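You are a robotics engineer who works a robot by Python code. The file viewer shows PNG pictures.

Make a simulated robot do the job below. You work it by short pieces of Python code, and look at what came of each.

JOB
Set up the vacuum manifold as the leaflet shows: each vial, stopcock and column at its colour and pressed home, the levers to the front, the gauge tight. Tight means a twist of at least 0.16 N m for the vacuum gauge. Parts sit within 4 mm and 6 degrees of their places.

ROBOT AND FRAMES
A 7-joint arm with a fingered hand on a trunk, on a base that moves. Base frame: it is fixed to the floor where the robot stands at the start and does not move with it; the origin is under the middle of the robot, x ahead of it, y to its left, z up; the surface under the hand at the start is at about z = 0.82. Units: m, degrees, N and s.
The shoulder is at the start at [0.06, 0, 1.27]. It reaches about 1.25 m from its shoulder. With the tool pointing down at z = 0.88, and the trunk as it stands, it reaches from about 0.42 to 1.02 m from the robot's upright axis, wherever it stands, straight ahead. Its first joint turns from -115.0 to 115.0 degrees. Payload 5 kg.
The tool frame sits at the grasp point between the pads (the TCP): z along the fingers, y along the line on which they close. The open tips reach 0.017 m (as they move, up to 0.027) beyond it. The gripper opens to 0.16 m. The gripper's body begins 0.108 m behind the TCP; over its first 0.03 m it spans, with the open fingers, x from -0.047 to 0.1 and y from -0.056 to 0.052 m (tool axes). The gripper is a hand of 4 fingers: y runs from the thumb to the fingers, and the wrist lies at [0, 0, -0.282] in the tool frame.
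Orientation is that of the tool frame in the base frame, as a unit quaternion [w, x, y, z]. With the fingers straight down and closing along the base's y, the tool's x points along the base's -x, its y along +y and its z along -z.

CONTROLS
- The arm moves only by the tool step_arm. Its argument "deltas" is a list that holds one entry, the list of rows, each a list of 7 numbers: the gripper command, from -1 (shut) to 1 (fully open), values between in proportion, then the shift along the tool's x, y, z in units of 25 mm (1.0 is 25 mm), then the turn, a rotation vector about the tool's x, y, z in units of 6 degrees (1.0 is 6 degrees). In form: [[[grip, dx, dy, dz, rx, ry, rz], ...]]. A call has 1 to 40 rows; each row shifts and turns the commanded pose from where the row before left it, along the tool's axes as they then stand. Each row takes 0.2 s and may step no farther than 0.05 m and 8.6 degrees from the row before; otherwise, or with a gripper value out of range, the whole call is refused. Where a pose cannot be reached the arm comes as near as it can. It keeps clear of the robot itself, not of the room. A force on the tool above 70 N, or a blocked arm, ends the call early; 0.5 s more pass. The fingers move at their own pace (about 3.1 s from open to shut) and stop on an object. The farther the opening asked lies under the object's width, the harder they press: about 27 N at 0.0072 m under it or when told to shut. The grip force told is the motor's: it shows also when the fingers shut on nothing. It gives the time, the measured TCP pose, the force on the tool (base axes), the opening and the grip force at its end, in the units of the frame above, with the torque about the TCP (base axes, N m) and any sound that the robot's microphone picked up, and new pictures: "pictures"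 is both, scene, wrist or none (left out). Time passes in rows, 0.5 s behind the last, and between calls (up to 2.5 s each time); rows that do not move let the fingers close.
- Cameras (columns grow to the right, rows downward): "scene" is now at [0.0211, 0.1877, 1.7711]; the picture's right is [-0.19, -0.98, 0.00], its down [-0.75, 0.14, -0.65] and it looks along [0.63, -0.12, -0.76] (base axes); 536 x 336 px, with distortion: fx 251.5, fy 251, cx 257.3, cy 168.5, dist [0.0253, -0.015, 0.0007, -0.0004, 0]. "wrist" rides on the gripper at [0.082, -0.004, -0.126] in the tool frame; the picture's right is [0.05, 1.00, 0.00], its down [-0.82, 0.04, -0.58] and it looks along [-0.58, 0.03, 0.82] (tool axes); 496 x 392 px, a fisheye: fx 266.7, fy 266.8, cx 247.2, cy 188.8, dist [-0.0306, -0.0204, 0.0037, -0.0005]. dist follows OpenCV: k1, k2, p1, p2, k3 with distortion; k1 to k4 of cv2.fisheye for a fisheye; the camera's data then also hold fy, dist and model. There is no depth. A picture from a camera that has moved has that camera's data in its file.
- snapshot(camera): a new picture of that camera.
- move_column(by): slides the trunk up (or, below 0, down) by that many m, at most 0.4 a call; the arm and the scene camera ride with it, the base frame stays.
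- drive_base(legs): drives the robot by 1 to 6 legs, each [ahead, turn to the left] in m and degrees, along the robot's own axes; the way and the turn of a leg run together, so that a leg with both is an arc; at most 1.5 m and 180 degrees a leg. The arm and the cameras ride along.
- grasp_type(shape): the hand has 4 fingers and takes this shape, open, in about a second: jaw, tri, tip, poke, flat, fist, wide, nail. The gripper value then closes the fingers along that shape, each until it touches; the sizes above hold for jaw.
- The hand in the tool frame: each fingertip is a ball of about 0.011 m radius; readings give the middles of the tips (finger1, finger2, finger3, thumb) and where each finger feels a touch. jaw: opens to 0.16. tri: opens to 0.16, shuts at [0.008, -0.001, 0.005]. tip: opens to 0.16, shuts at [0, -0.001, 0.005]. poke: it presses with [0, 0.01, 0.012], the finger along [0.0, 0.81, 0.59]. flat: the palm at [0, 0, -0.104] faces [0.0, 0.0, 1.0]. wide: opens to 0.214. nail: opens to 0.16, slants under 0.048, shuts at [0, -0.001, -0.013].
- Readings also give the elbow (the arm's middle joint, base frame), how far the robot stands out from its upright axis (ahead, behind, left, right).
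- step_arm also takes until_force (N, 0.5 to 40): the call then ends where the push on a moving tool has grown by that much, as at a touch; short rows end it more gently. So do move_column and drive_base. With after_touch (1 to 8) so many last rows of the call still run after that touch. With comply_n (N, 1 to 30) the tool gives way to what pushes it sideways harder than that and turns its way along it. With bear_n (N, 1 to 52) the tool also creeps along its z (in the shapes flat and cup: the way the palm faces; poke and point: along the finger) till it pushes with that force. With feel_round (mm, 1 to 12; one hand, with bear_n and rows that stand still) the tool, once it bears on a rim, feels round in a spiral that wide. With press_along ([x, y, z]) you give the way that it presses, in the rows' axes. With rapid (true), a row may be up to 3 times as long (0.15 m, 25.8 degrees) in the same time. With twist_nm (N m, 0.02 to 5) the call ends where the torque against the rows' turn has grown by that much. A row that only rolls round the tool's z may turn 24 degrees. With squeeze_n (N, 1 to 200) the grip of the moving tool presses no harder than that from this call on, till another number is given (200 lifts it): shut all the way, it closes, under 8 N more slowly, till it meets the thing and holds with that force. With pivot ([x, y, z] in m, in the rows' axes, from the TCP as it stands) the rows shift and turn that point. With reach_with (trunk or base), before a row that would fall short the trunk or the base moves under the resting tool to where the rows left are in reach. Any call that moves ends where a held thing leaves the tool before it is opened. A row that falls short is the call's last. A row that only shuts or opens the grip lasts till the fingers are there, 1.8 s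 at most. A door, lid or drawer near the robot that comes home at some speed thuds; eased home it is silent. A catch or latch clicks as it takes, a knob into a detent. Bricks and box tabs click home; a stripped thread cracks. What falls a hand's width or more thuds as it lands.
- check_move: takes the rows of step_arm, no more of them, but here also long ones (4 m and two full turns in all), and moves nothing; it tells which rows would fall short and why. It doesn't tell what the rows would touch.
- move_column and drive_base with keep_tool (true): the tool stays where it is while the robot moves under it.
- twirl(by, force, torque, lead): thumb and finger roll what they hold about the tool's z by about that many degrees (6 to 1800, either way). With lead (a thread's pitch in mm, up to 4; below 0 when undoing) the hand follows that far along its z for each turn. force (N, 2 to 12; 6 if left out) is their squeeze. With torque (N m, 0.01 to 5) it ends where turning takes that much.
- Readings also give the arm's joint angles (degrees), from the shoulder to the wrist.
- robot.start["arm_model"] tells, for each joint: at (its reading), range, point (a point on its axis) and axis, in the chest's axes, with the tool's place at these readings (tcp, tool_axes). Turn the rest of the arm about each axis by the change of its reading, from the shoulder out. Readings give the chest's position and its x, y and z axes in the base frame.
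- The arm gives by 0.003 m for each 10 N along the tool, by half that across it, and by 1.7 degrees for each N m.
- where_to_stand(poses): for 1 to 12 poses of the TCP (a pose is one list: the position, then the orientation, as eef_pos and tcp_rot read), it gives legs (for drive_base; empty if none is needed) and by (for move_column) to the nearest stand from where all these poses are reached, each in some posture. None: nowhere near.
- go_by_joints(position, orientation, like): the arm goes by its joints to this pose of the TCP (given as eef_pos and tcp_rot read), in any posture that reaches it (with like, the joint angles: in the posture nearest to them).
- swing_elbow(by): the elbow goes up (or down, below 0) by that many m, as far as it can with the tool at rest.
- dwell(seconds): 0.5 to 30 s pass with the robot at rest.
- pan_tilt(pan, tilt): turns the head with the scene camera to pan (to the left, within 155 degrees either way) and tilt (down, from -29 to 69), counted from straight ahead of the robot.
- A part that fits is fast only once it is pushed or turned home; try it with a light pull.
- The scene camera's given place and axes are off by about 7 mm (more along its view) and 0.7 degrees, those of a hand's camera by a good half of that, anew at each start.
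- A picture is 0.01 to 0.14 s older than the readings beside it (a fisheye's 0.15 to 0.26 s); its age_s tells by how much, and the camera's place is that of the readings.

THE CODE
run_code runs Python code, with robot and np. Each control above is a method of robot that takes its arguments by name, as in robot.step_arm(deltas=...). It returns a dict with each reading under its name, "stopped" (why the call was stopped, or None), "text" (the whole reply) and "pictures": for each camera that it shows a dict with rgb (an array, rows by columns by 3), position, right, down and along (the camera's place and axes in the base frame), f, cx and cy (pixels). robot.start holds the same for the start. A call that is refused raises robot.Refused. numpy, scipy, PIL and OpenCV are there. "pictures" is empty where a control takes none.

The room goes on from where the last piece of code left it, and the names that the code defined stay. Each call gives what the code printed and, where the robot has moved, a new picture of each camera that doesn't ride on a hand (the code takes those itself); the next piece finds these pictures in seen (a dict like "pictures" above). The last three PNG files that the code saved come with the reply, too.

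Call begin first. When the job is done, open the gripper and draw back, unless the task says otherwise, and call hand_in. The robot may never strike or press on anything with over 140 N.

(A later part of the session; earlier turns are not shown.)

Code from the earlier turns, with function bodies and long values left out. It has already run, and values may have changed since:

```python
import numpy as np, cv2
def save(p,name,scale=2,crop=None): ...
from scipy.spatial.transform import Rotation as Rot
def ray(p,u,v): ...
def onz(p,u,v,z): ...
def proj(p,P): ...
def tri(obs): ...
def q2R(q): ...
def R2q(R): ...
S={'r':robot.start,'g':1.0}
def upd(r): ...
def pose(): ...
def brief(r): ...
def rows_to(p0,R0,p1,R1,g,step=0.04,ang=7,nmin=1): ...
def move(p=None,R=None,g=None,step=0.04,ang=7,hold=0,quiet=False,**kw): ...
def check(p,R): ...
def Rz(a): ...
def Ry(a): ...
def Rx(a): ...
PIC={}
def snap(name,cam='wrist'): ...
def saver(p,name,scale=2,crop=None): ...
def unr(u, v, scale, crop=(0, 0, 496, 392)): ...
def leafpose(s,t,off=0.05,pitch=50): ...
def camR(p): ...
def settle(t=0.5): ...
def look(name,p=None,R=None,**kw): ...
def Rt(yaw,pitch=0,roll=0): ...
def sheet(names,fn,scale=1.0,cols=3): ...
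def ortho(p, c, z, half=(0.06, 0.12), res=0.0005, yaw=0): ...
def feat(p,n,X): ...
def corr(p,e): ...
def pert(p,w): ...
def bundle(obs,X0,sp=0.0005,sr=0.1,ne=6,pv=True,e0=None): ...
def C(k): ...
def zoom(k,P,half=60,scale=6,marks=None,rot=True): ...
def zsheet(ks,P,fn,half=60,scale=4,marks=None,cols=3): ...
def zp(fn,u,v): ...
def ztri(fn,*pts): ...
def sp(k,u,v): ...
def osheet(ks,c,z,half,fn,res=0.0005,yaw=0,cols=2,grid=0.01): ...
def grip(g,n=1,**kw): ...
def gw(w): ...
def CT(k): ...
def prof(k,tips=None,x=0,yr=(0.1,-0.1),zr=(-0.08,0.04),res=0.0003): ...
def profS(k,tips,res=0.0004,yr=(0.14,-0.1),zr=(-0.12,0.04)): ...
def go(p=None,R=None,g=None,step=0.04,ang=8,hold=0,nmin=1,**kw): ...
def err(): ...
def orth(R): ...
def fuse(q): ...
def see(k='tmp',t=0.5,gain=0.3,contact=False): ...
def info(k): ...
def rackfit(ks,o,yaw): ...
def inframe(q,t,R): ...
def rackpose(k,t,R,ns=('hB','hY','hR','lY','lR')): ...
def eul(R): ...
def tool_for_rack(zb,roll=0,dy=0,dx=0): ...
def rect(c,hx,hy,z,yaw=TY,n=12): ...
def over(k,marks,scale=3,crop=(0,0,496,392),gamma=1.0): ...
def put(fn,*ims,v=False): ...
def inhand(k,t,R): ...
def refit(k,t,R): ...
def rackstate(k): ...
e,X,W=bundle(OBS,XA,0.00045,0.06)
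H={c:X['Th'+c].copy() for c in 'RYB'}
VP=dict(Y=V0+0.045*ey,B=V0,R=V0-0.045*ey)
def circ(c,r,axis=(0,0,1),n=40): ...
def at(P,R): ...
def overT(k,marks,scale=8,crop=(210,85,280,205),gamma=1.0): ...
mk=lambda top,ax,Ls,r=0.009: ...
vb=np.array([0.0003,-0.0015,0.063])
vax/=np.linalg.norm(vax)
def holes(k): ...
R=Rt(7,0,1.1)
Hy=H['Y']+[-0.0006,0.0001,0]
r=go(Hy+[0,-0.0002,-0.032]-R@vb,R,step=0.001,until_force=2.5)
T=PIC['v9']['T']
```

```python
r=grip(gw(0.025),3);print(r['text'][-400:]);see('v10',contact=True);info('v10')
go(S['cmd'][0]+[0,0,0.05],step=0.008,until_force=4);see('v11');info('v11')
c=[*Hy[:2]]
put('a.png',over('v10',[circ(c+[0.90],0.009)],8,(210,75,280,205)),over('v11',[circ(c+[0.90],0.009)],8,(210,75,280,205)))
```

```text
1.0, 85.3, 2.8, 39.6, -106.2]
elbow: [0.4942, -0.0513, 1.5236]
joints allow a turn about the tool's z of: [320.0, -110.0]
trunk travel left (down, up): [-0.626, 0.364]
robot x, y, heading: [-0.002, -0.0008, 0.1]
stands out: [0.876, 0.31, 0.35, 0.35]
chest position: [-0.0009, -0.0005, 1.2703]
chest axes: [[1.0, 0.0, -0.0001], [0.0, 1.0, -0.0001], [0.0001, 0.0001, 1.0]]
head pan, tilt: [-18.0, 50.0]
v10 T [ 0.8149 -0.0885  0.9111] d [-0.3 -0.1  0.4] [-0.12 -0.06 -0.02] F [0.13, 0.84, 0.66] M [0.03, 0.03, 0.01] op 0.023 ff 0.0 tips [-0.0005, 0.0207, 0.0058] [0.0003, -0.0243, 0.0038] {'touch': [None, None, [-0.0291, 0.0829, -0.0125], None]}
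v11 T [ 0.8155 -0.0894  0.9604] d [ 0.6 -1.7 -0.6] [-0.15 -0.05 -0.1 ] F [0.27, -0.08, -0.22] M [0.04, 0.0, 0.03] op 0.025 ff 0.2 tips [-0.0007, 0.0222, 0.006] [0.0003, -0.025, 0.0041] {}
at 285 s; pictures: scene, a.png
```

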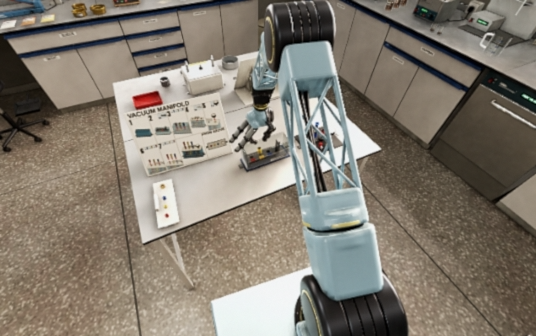

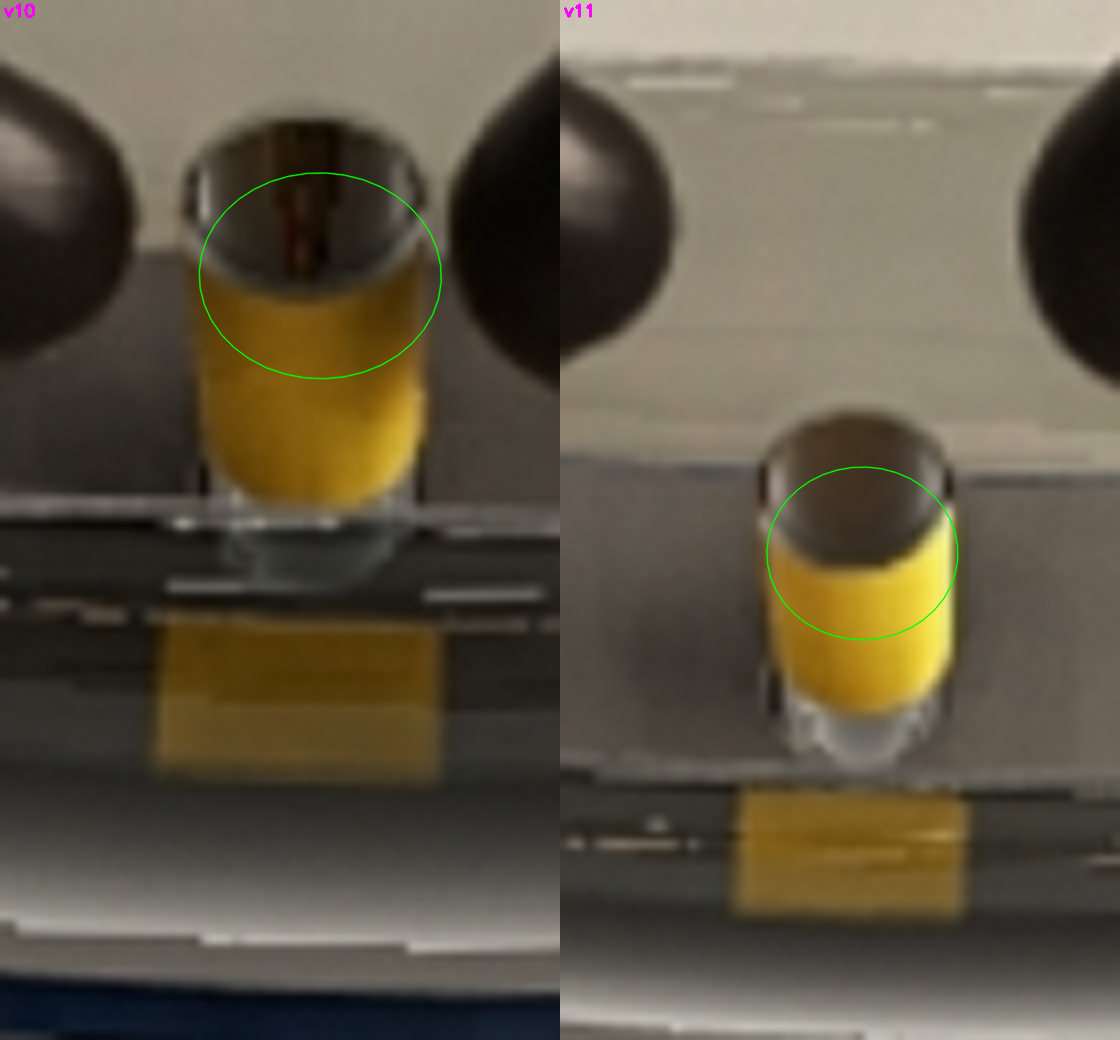

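```python
go([0.816,-0.09,1.0],Rt(7));r=upd(robot.grasp_type(shape='poke'));print(r['fingertips'],r['opening']);S['g']=1
see('v12');info('v12')
R=Rt(7);th=np.array([0.0002,0.0,0.004])
go(np.array([*Hy[:2],0.93])-R@th,R,step=0.008,until_force=2);see('v13');info('v13')
r=go(np.array([*Hy[:2],0.905])-R@th,R,step=0.001,until_force=2.5);see('v14',contact=True);info('v14')
sheet(['v13','v14'],'a.png',1.6,2)
```

```text
[[0.0299, 0.0128, -0.0377], [0.0001, 0.0138, -0.0355], [-0.0302, 0.0131, -0.0378], [0.0001, 0.0034, 0.0053]] 0.0
v12 T [ 0.8154 -0.0902  0.9998] d [-1.  -0.4 -0.4] [0.15 0.38 0.09] F [-0.22, 0.22, -0.05] M [-0.01, 0.01, 0.01] op 0.0 ff 0.1 tips [-0.0001, 0.0145, -0.0388] [-0.0003, 0.001, 0.0043] {}
v13 T [ 0.8158 -0.0918  0.9342] d [ 0.5 -1.9  0.3] [-0.03 -0.18  0.  ] F [-0.47, -0.35, 0.24] M [0.05, -0.03, 0.02] op 0.0 ff 0.0 tips [-0.0001, 0.0145, -0.0388] [0.0003, 0.0002, 0.0039] {}
STOPPED: stopped in row 14: the force on the tool changed by as much as was asked; the commanded pose now lies on the row's line, as far along as the tool got
v14 T [ 0.8159 -0.0919  0.9232] d [-0.8 -0.4  0.1] [-0.09  0.08 -0.01] F [-0.15, 0.19, 1.53] M [0.0, -0.01, -0.02] op 0.0 ff 0.1 tips [-0.0001, 0.0145, -0.0388] [0.0003, 0.0002, 0.0039] {'touch': [None, None, None, [0.0031, 0.0042, 0.0196]]}
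at 295 s; pictures: scene, a.png
```

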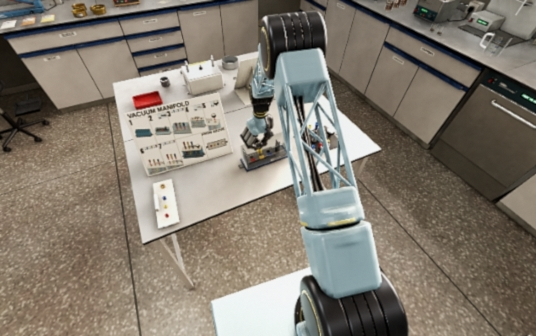

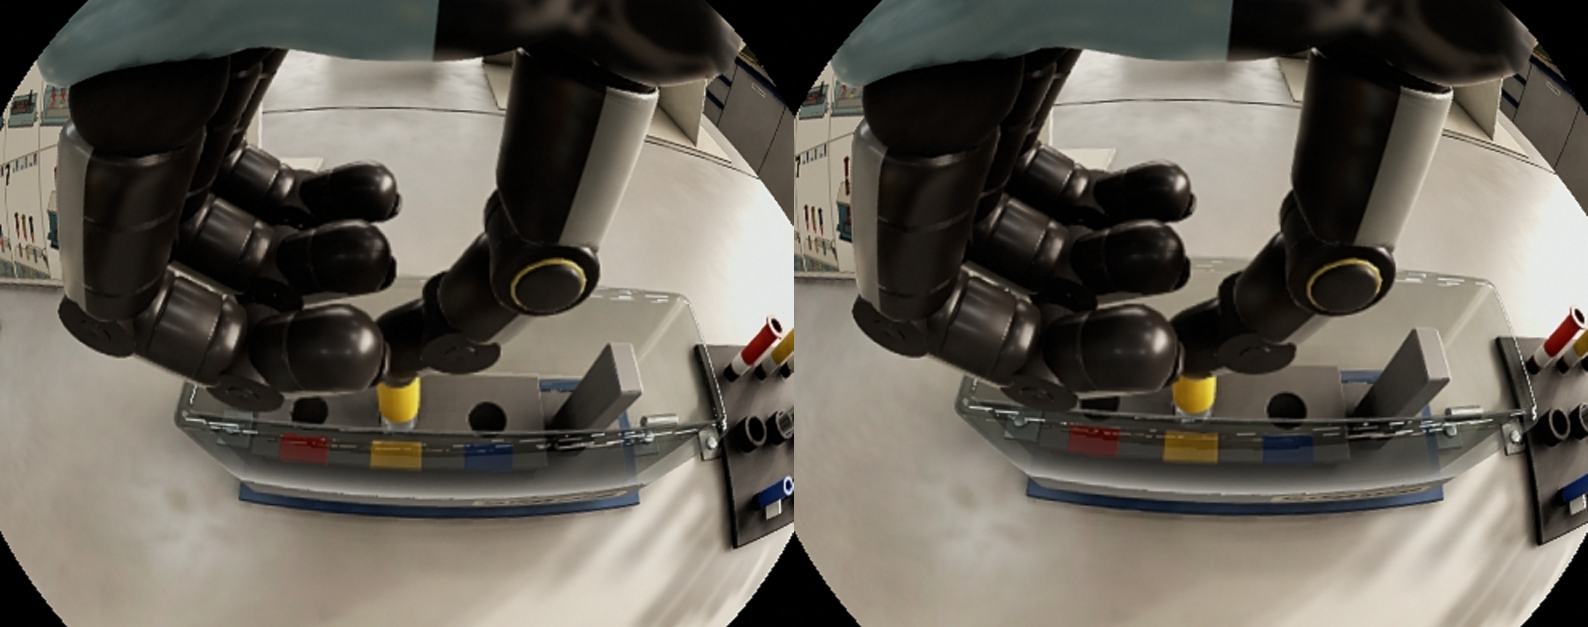

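```python
go([0.816,-0.09,1.0],Rt(7),step=0.01);r=upd(robot.grasp_type(shape='tip'));S['g']=gw(0.09)
vs=[('u1',[0.86,-0.09,0.98],Rt(7,10)),('u2',[0.816,-0.09,0.97],Rt(-83,-10)),('u3',[0.816,-0.09,0.97],Rt(-173,0)),('u4',[0.80,-0.09,0.97],Rt(7,-30))]
for k,P,R in vs:
    go([P[0],P[1],1.0],R);go(P,R);see(k,0.7);go([P[0],P[1],1.0],R)
zsheet([v[0] for v in vs],[*Hy[:2],0.885],'a.png',45,7,[circ([*Hy[:2],0.90],0.00875),circ([*Hy[:2],0.864],0.0095)],2)
```

```text
at 318 s; pictures: scene, a.png
```

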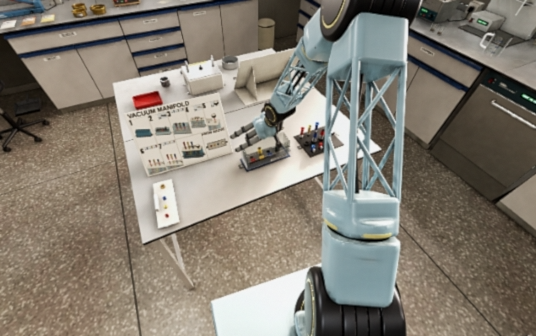

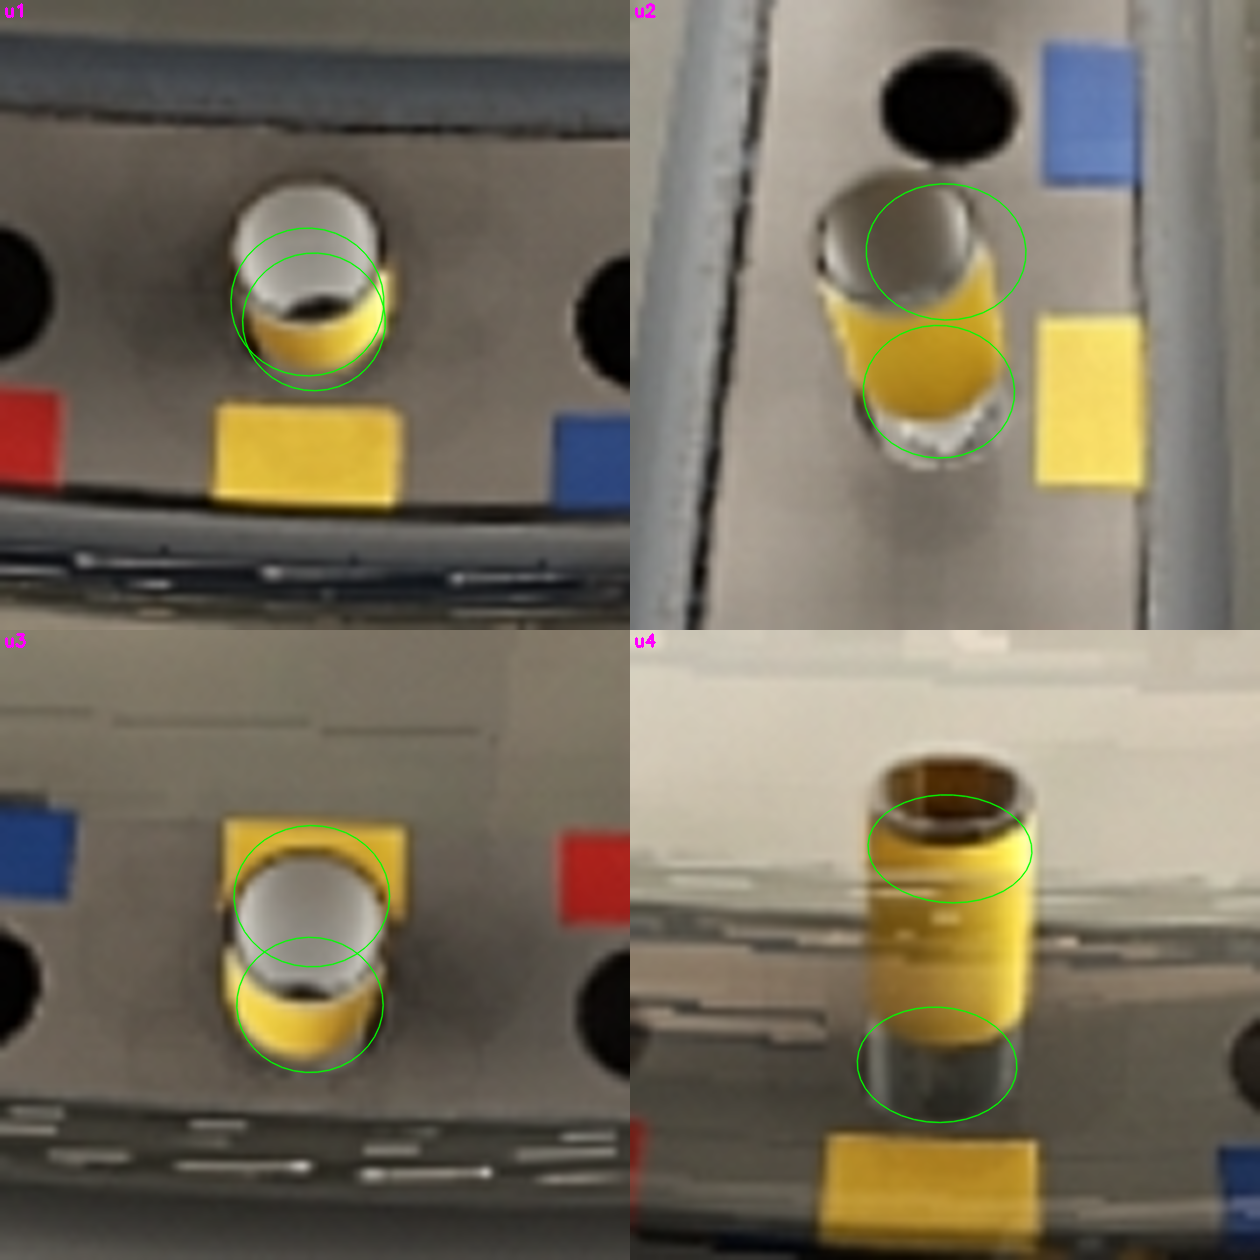

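```python
print(ztri('a.png',(307,250),(894,238),(307,926),(950,793)))
R=Rt(7,-52);print(check([0.73,-0.10,0.98],R))
go([0.72,-0.10,1.0],Rt(7,-30));go([0.72,-0.10,0.98],R);r=go([0.735,-0.10,0.89],R,step=0.01,until_force=4);see('u5');info('u5');print(PIC['u5']['r']['joint angles'])
put('a.png',over('u5',[],5,(120,80,380,260),0.6))
```

```text
(array([ 0.8207, -0.0898,  0.903 ]), [array([-0. , -0.3]), array([-0.2,  0.4]), array([-0.5, -0.5]), array([-0.1,  0. ])])
every row is in reach
fingertips at the last pose, as now bent (base frame): [[0.685, 0.022, 0.966], [0.729, -0.043, 0.977], [0.722, 0.026, 1.013], [0.741, -0.155, 0.978]]
u5 T [ 0.7345 -0.1005  0.8896] d [-0.8 -0.8 -0.7] [-0.07 -0.18 -0.08] F [0.48, -0.11, 0.08] M [0.0, 0.02, 0.01] op 0.0909 ff 0.1 tips [0.001, 0.0548, 0.0057] [0.0002, -0.058, 0.0034] {}
[18.2, 54.9, 2.7, 125.8, -21.7, -51.9, -93.0]
at 324 s; pictures: scene, a.png
```

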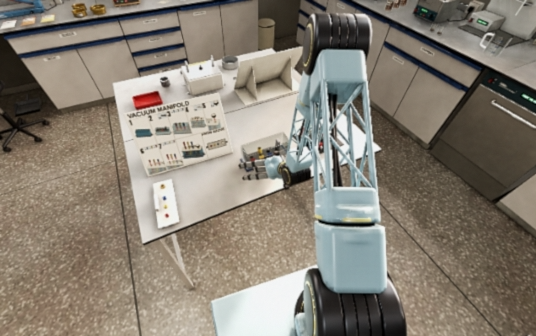

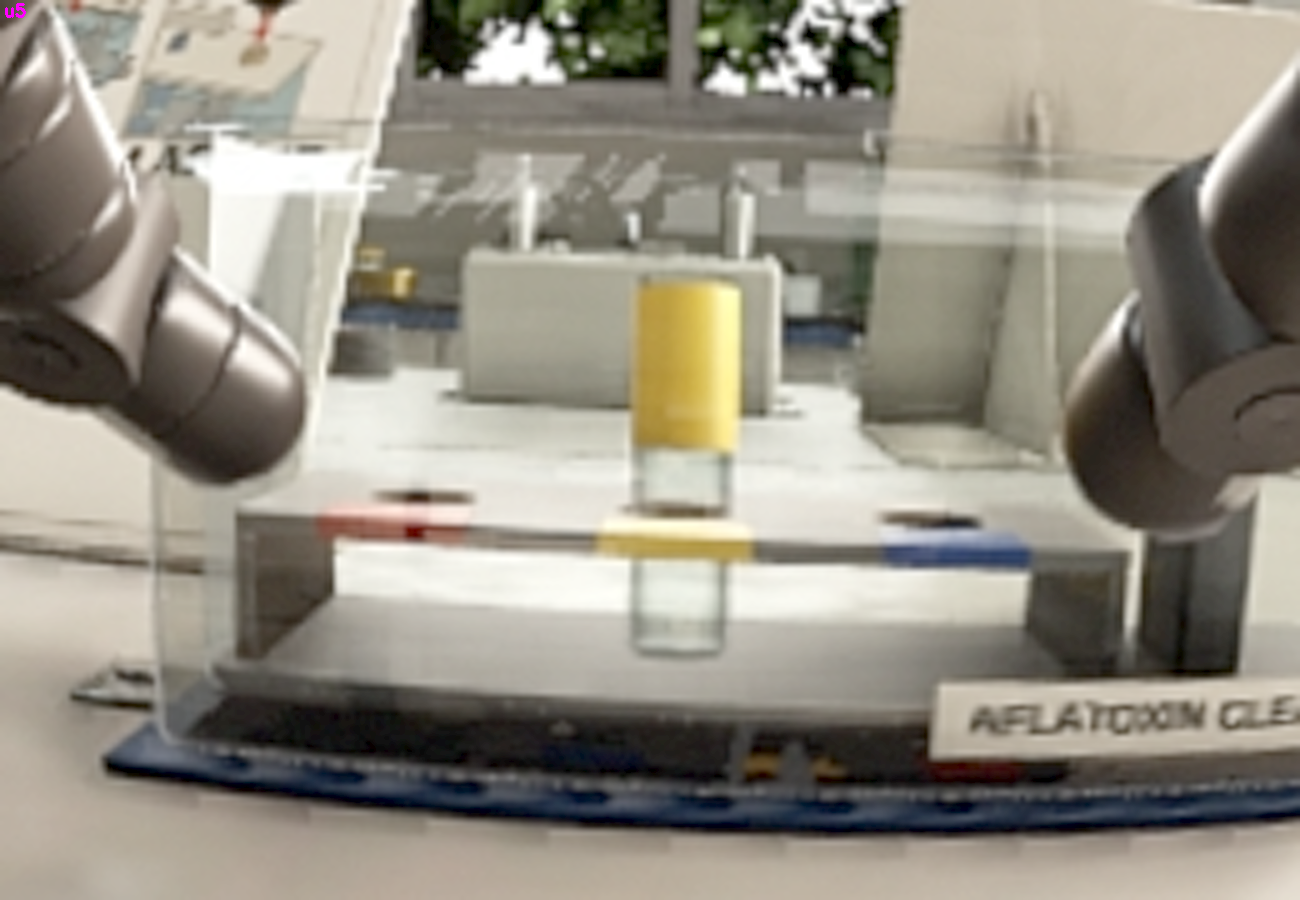

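```python
go([0.72,-0.10,0.98],step=0.02);go([0.78,-0.09,1.0],Rt(7));r=upd(robot.grasp_type(shape='poke'));S['g']=1
R=Rt(7);nl=np.array([0,0.001,0.018]);vt=np.array([0.8205,-0.0898,0.903])
go(vt+[0,0,0.03]-R@nl,R);see('n0');go(vt+[0,0,0.008]-R@nl,R,step=0.005,until_force=2);see('n0');info('n0')
r=go(vt+[0,0,-0.012]-R@nl,R,step=0.0007,until_force=2.0);see('n1',contact=True);info('n1')
put('a.png',*[over(k,[circ([*Hy[:2],0.901],0.00875),circ([*Hy[:2],0.864],0.0095)],8,(205,85,285,205)) for k in ['n0','n1']])
```

```text
n0 T [ 0.8203 -0.0908  0.9282] d [-0.5 -0.  -1.2] [ 0.07 -0.06  0.08] F [-0.44, -0.06, -0.05] M [0.0, -0.03, -0.02] op 0.0001 ff 0.1 tips [0.0002, 0.014, -0.039] [0.0003, 0.0003, 0.0041] {}
STOPPED: stopped in row 11: the force on the tool changed by as much as was asked; the commanded pose now lies on the row's line, as far along as the tool got
n1 T [ 0.8206 -0.0909  0.9228] d [ 0.3 -0.7  0.2] [-0.02 -0.1   0.01] F [-0.34, 0.21, 2.44] M [-0.01, 0.02, 0.02] op 0.0001 ff 0.1 tips [0.0002, 0.014, -0.039] [0.0001, 0.0006, 0.0034] {'touch': [None, None, None, [0.0081, 0.0054, 0.0191]]}
at 336 s; pictures: scene, a.png
```

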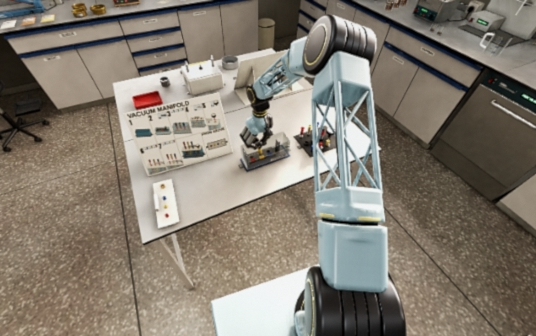

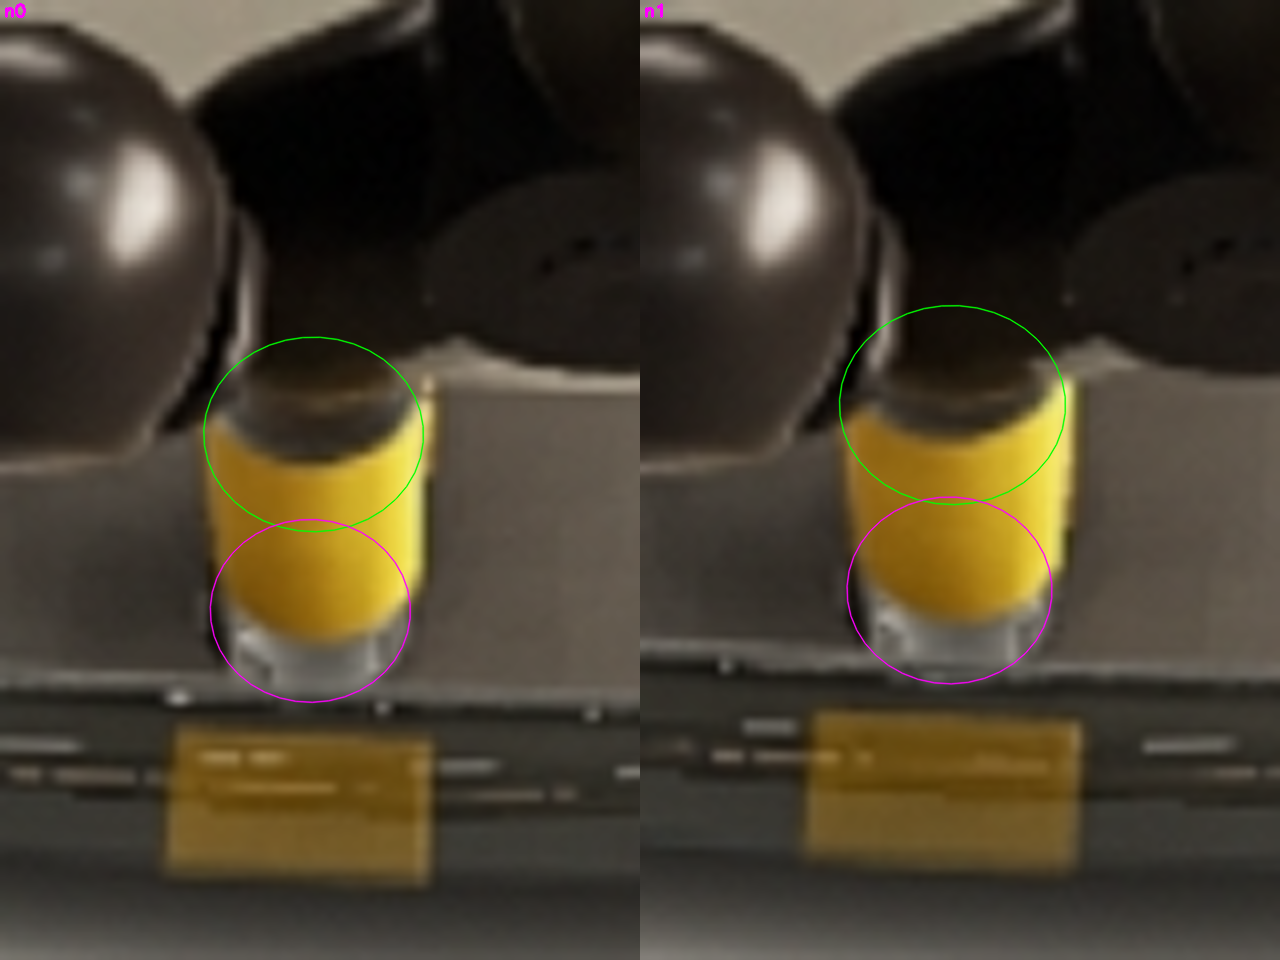

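```python
def resync(k): S['cmd']=PIC[k]['T']
rows=[[1,0.00055/0.025,0,0,0,0,0]]*10+[[1,0,0,0,0,0,0]]*2
r=upd(robot.step_arm(deltas=[rows],bear_n=2.0,press_along=[0,0,1]));print(r['text'][-500:]);S['cmd']=pose()
see('n2',contact=True);info('n2');resync('n2')
put('a.png',*[over(k,[circ([*Hy[:2],0.901],0.00875),circ([*Hy[:2],0.864],0.0095)],8,(205,85,285,205)) for k in ['n1','n2']])
```

```text
, -0.0382], [0.0001, 0.0006, 0.0034]]
touch: [-, -, -, [-0.0038, 0.0039, 0.0191]]
joint angles: [22.0, 56.8, 23.3, 85.5, -28.4, 43.6, -84.5]
elbow: [0.4736, -0.1484, 1.509]
joints allow a turn about the tool's z of: [310.0, -110.0]
trunk travel left (down, up): [-0.626, 0.364]
robot x, y, heading: [-0.002, -0.0008, 0.1]
stands out: [0.878, 0.31, 0.35, 0.35]
chest position: [0.001, 0.0006, 1.2706]
chest axes: [[1.0, 0.0, -0.0001], [0.0, 1.0, 0.0], [0.0001, 0.0, 1.0]]
head pan, tilt: [-18.0, 50.0]
n2 T [ 0.815  -0.0909  0.9212] d [0.4 0.3 0.5] [ 0.12 -0.12 -0.03] F [0.22, -0.28, 0.86] M [-0.02, 0.0, 0.01] op 0.0001 ff 0.1 tips [0.0002, 0.014, -0.039] [0.0001, 0.0006, 0.0034] {'touch': [None, None, None, [-0.0043, 0.0038, 0.0189]]}
at 339 s; pictures: scene, a.png
```

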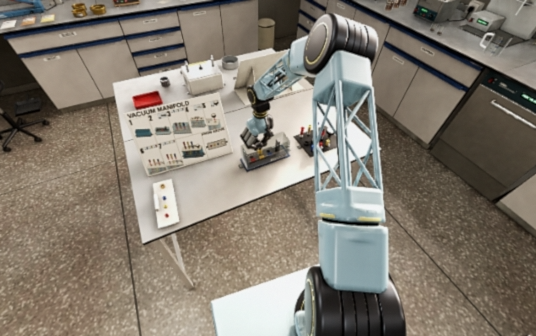

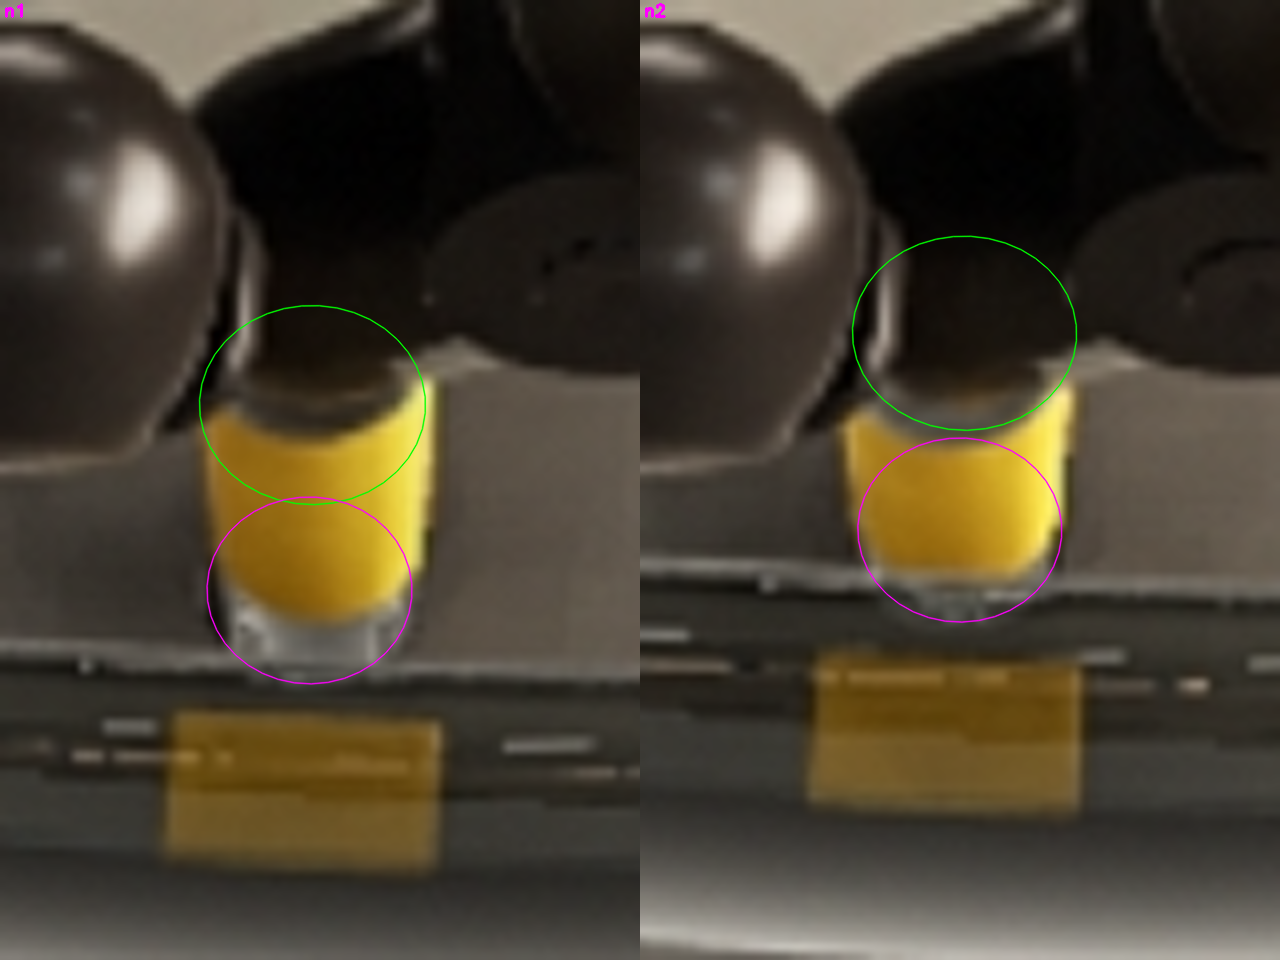

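```python
def notes(r):
    std=('time_s','eef_pos','tcp_rot','force','mean force','wrist_torque','opening','finger_force','shape','fingertips','joint','elbow','trunk','robot x','stands out','chest','head pan')
    print('  |',[l for l in r['text'].split('\n') if not l.startswith(std)],r['eef_pos'],r.get('mean force',r['force']))
r=upd(robot.step_arm(deltas=[[[1,0,0,0,0,0,0]]*8],bear_n=10.0,press_along=[0,0,1]));notes(r)
see('n3',contact=True);info('n3');resync('n3')
go(S['cmd'][0]+[0,0,0.01],step=0.002);go([0.816,-0.09,1.0],Rt(7),step=0.02);r=upd(robot.grasp_type(shape='tip'));S['g']=gw(0.09)
def checkvials(cs,fn='a.png',tag='u'):
    yc=np.mean([H[c][1] for c in cs])
    vs=[(tag+'1',[0.86,yc,0.98],Rt(7,10)),(tag+'2',[0.816,yc+0.01,0.98],Rt(-83,0))]
    for k,P,R in vs:
        go([P[0],P[1],1.0],R);go(P,R);see(k,0.7);go([P[0],P[1],1.0],R)
    ims=[]
    for c in cs:
        ims.append(np.hstack([zoom(k,[*H[c][:2],0.885],35,6,[circ([*H[c][:2],0.902],0.00875)])[0] for k,_,_ in vs]))
    put(fn,*ims,v=True)
checkvials('Y')
```

```text
| ['touch: [-, -, -, [0.0025, 0.0039, 0.0181]]'] [0.8155, -0.0902, 0.9215] [-0.38, -0.32, 8.77]
n3 T [ 0.8155 -0.0912  0.9213] d [ 0.5 -0.2  0.2] [-0.01 -0.1  -0.04] F [-0.59, -0.48, 13.05] M [0.01, 0.07, -0.01] op 0.0001 ff 0.1 tips [0.0002, 0.014, -0.039] [0.0008, -0.0008, 0.0041] {'touch': [None, None, None, [0.0028, 0.0042, 0.0195]]}
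at 354 s; pictures: scene, a.png
```

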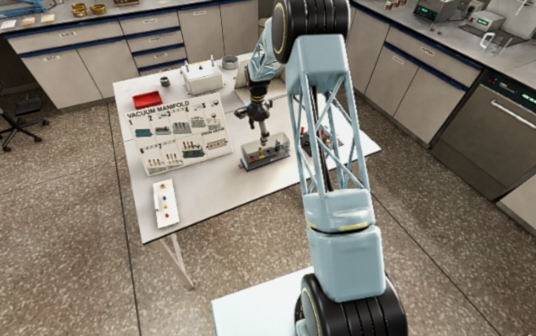

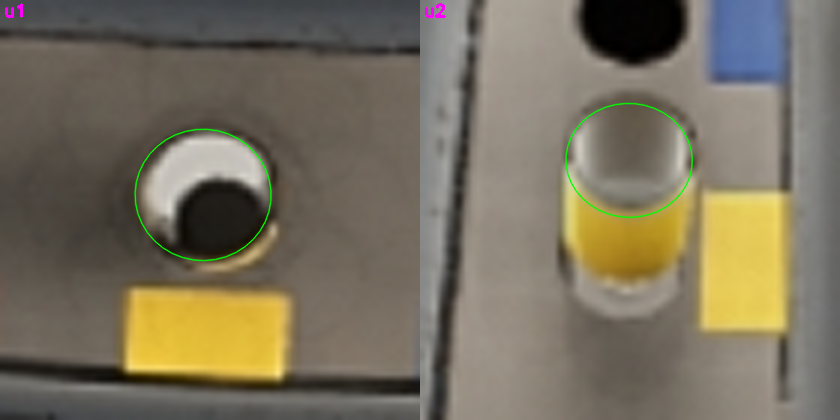

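```python
def pickvial(c,roll,tag):
    R=Rt(-218,0,roll);Pv=np.array([*VP[c],0.8845])
    go([0.83,-0.25,1.04],Rt(-130));go(at(Pv+[0,0,0.09],R),R,g=gw(0.027),hold=3)
    go(at(Pv+[0,0,0.035],R),R);see(tag+'0',gain=0.5);info(tag+'0')
    r=go(at(Pv,R),R,step=0.004,until_force=2.5);see(tag+'1');info(tag+'1')
    put('a.png',*[over(k,[circ([*VP[c],0.892],0.00875)],4,(160,110,330,250)) for k in [tag+'0',tag+'1']])
pickvial('B',10,'b')
```

```text
b0 T [ 0.8468 -0.3996  0.9264] d [0.5 0.6 2.7] [-0.11  0.16  0.1 ] F [0.35, 0.4, 0.13] M [0.0, 0.0, -0.02] op 0.0266 ff 0.1 tips [-0.0003, 0.024, 0.0056] [-0.0004, -0.026, 0.0042] {}
b1 T [ 0.8464 -0.3999  0.8894] d [-0.   0.1 -0.1] [-0.07  0.27  0.23] F [-0.18, 0.2, 0.27] M [0.02, 0.04, 0.01] op 0.0266 ff 0.1 tips [-0.0003, 0.024, 0.0056] [-0.0004, -0.026, 0.0042] {}
at 363 s; pictures: scene, a.png
```

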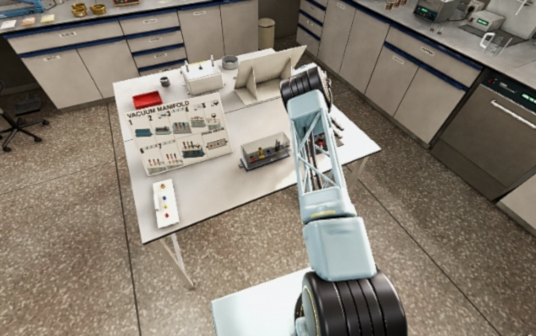

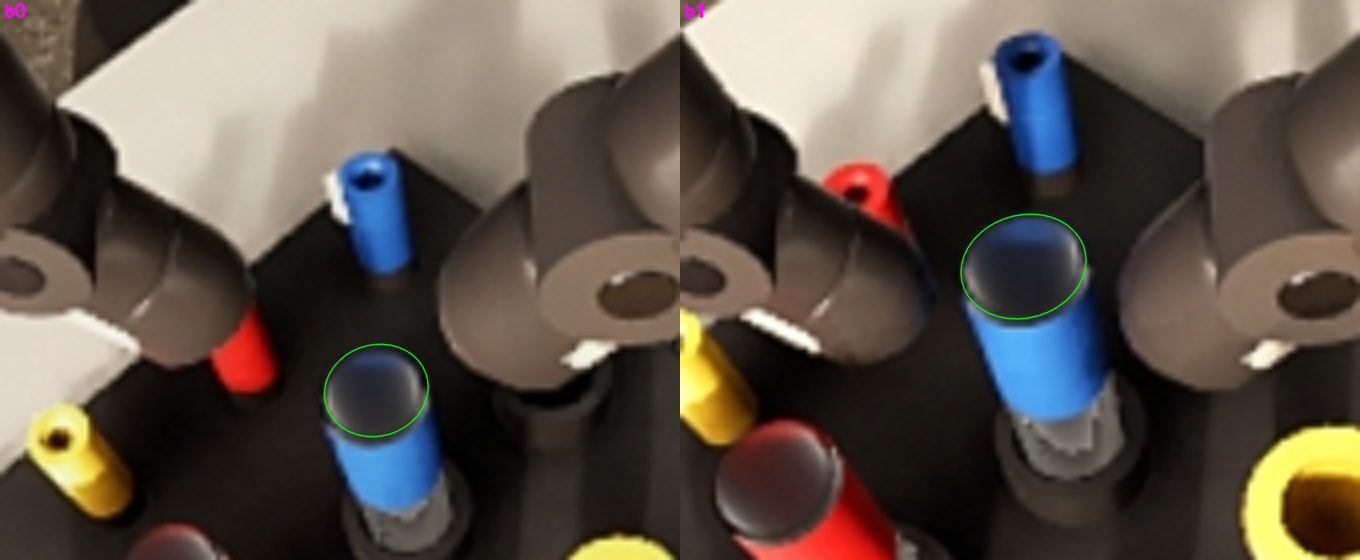

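```python
r=grip(gw(0.0135),4,squeeze_n=9);see('b2');info('b2');print(PIC['b2']['r']['fingertips'])
T=PIC['b2']['T'];vtop=T[1].T@(np.array([*VP['B'],0.892])-T[0]);vax=T[1].T@[0,0,-1.];print(vtop,vax)
r=go(S['cmd'][0]+[0,0,0.025],step=0.003,until_force=5);see('b3');info('b3');print(PIC['b3']['r']['fingertips'])
put('a.png',*[overT(k,mk(vtop,vax,[0,0.03,0.064],0.00875),crop=(200,85,280,205),scale=7) for k in ['b2','b3']])
```

```text
b2 T [ 0.8464 -0.3999  0.8894] d [-0.   0.1 -0. ] [-0.05  0.19  0.16] F [-0.13, -0.04, -0.17] M [0.0, -0.02, 0.0] op 0.0143 ff 3.8 tips [0.0007, 0.0179, 0.0062] [0.0, -0.0202, 0.004] {'touch': [None, [-0.0007, 0.009, 0.0057], None, [0.0015, -0.0092, 0.0066]]}
[[0.0305, 0.1125, -0.0053], [0.0007, 0.0179, 0.0062], [-0.0297, 0.114, -0.006], [0.0, -0.0202, 0.004]]
[ 0.0001  0.0004 -0.0026] [ 0.0029 -0.1774  0.9841]
b3 T [ 0.8458 -0.4006  0.9145] d [-1.  -1.1  0.3] [-0.04  0.11  0.07] F [0.29, 0.17, -0.09] M [-0.01, 0.0, -0.02] op 0.0142 ff 3.1 tips [0.0007, 0.0179, 0.0062] [0.0, -0.0202, 0.004] {'touch': [None, [0.0001, 0.0093, 0.0045], None, [0.0013, -0.0092, 0.0062]]}
[[0.0302, 0.109, -0.0027], [0.0007, 0.0179, 0.0062], [-0.0299, 0.1085, -0.003], [0.0, -0.0202, 0.004]]
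at 368 s; pictures: scene, a.png
```

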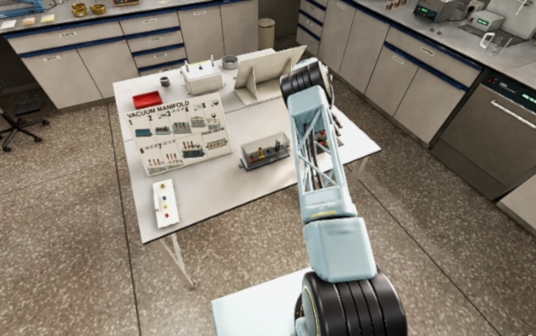

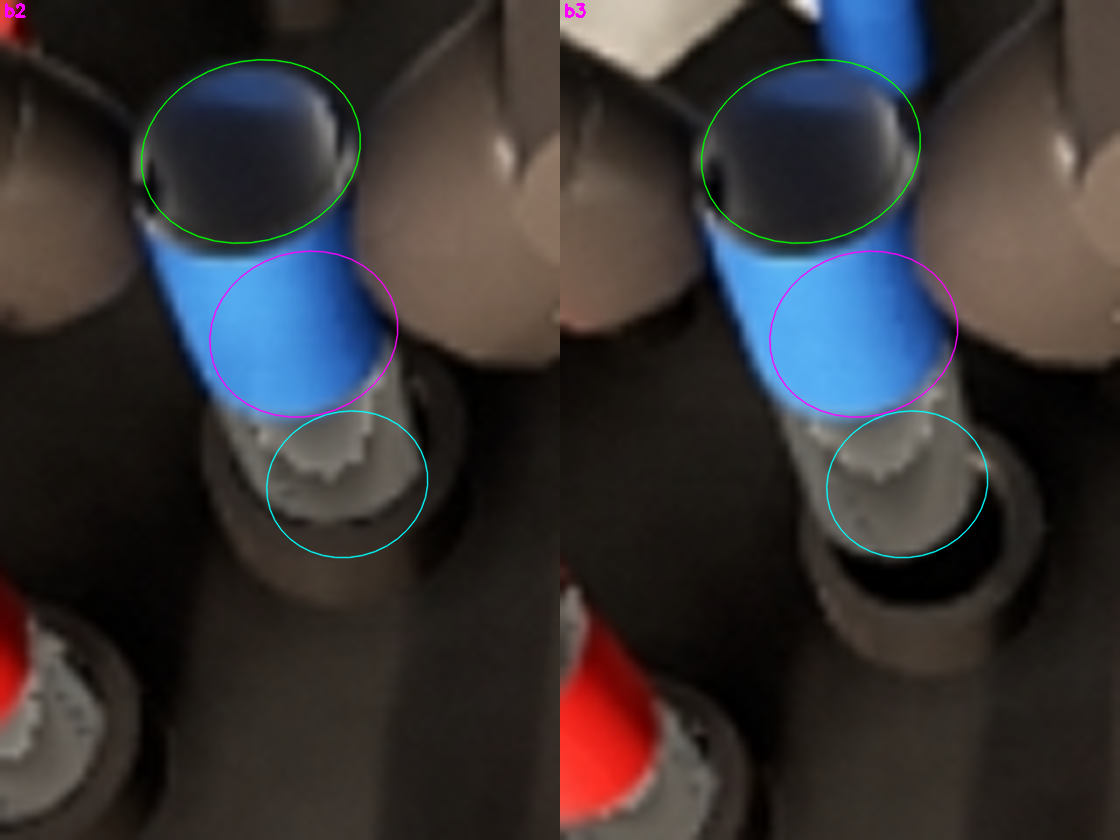

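```python
r=grip(gw(0.008),4,squeeze_n=10);see('b4');info('b4')
go(S['cmd'][0]+[0,0,0.12],step=0.015)
go([0.82,-0.27,1.04],Rt(-110,0,10),step=0.02)
go([0.825,-0.14,1.03],Rt(7,0,9),step=0.02);see('b5');info('b5');holes('b5')
vtop=np.array([0.0005,0.0009,-0.002]);vb=vtop+0.064*np.array([0.001,-0.165,0.986]);vax=(vb-vtop)/0.064
put('a.png',*[overT(k,mk(vtop,vax,[0,0.03,0.064],0.00875),crop=(200,85,280,205),scale=7) for k in ['b4','b5']],overT('b5',[],crop=(200,85,280,205),scale=7))
```

```text
b4 T [ 0.8457 -0.4008  0.9146] d [-0.7 -0.8  0.2] [-0.03  0.08  0.05] F [-0.31, 0.16, 0.03] M [-0.02, 0.02, -0.03] op 0.0142 ff 9.9 tips [-0.0001, 0.0164, 0.0058] [-0.0001, -0.0185, 0.0037] {'touch': [None, [-0.0001, 0.0089, 0.0046], None, [0.0011, -0.0091, 0.005]]}
b5 T [ 0.8258 -0.14    1.0299] d [ 1.3 -0.  -0.2] [ 0.34 -0.07 -0.42] F [-0.04, 0.05, -0.18] M [0.02, -0.02, 0.02] op 0.0142 ff 9.9 tips [-0.0001, 0.0164, 0.0058] [-0.0001, -0.0185, 0.0037] {'touch': [None, [0.0002, 0.0092, 0.0049], None, [0.0013, -0.0089, 0.0045]]}
b5 [('hR', [0.2, 0.4], 288), ('hY', [-2.1, 0.6], 378), ('hB', [-0.0, -0.3], 282), ('lR', [1.1, -0.3], 325), ('lY', [0.6, 0.0], 354), ('lB', [0.1, -0.1], 357)]
at 379 s; pictures: scene, a.png
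```

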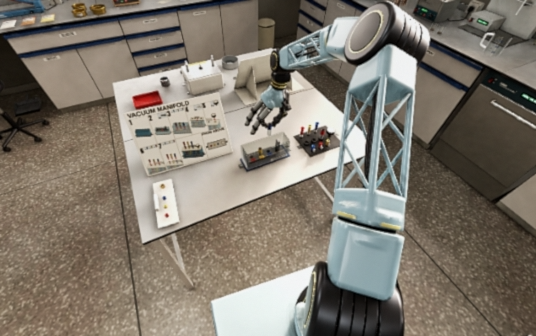

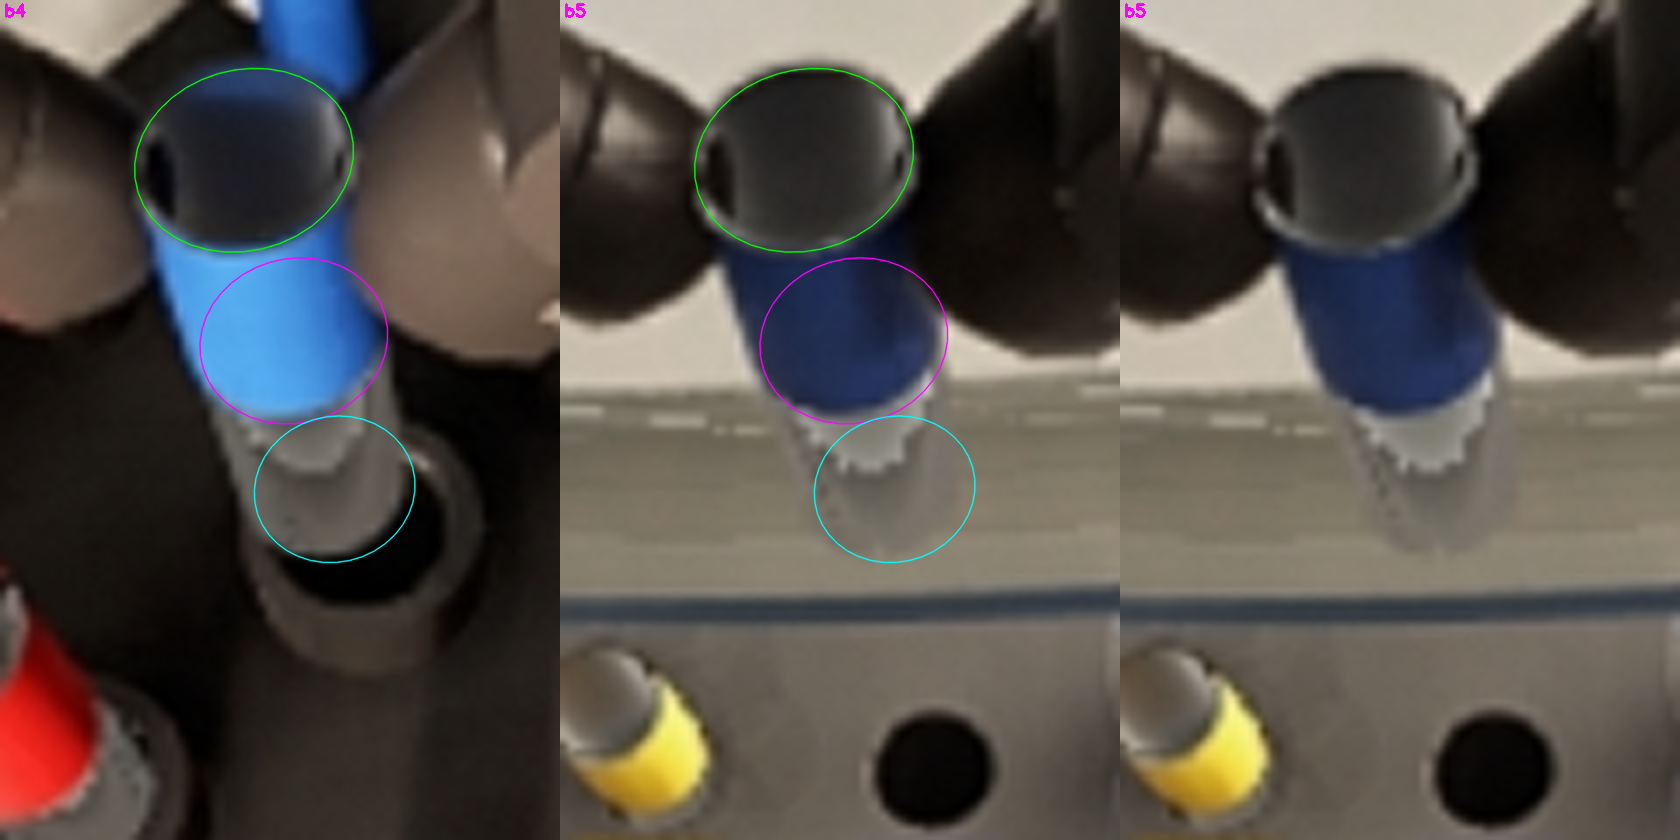

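```python
vtop=np.array([0.0004,0.0009,-0.0022]);vb=np.array([0.0003,-0.0083,0.0612]);vax=(vb-vtop)/np.linalg.norm(vb-vtop)
def Rfor(ax,yaw,want=(0,0,-1.)):
    R=Rt(yaw);a=R@ax;w=np.array(want)/np.linalg.norm(want);v=np.cross(a,w)
    return Rot.from_rotvec(v/max(np.linalg.norm(v),1e-12)*np.arctan2(np.linalg.norm(v),a@w)).as_matrix()@R
R=Rfor(vax,7);Hb=H['B']+[-0.0003,0,0]
go(Hb+[0,0,0.03]-R@vb,R,step=0.01,until_force=3);see('b6');info('b6');holes('b6')
go(Hb+[0,0,0.003]-R@vb,R,step=0.004,until_force=2);see('b7');info('b7');holes('b7')
T=PIC['b7']['T'];print(T[0]+T[1]@vb-Hb)
put('a.png',*[overT(k,[circ(vb,0.00875,vax)],crop=(200,65,280,205),scale=7) for k in ['b6','b7']])
```

```text
b6 T [ 0.8219 -0.136   0.9553] d [ 0.5 -0.7 -0.5] [-0.13 -0.1   0.09] F [-0.03, -0.38, 0.19] M [-0.02, -0.04, 0.0] op 0.0142 ff 9.3 tips [-0.0001, 0.0164, 0.0058] [-0.0001, -0.0185, 0.0037] {'touch': [None, [0.0004, 0.0093, 0.005], None, [0.0009, -0.0085, 0.0052]]}
b6 [('hR', [-0.6, -0.9], 279), ('hY', [4.4, 0.4], 295), ('hB', [-1.9, -1.5], 240), ('lR', [-0.4, -1.1], 309), ('lY', [-0.5, -1.1], 313), ('lB', [-0.6, -1.0], 327)]
b7 T [ 0.8216 -0.1352  0.9284] d [ 0.   0.8 -0.4] [-0.07 -0.12  0.  ] F [0.04, 0.0, 0.33] M [-0.02, -0.02, -0.04] op 0.0142 ff 9.7 tips [-0.0001, 0.0164, 0.0058] [-0.0001, -0.0185, 0.0037] {'touch': [None, [0.0001, 0.0091, 0.0049], None, [0.0008, -0.0086, 0.0052]]}
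b7 [('hR', [1.1, 0.0], 224), ('hY', [4.5, 3.4], 398), ('hB', [4.8, -0.1], 483), ('lR', [-0.6, 0.0], 328), ('lY', [-0.7, -0.2], 329), ('lB', [-0.7, -0.3], 335)]
[0.0002 0.0004 0.0027]
at 385 s; pictures: scene, a.png
```

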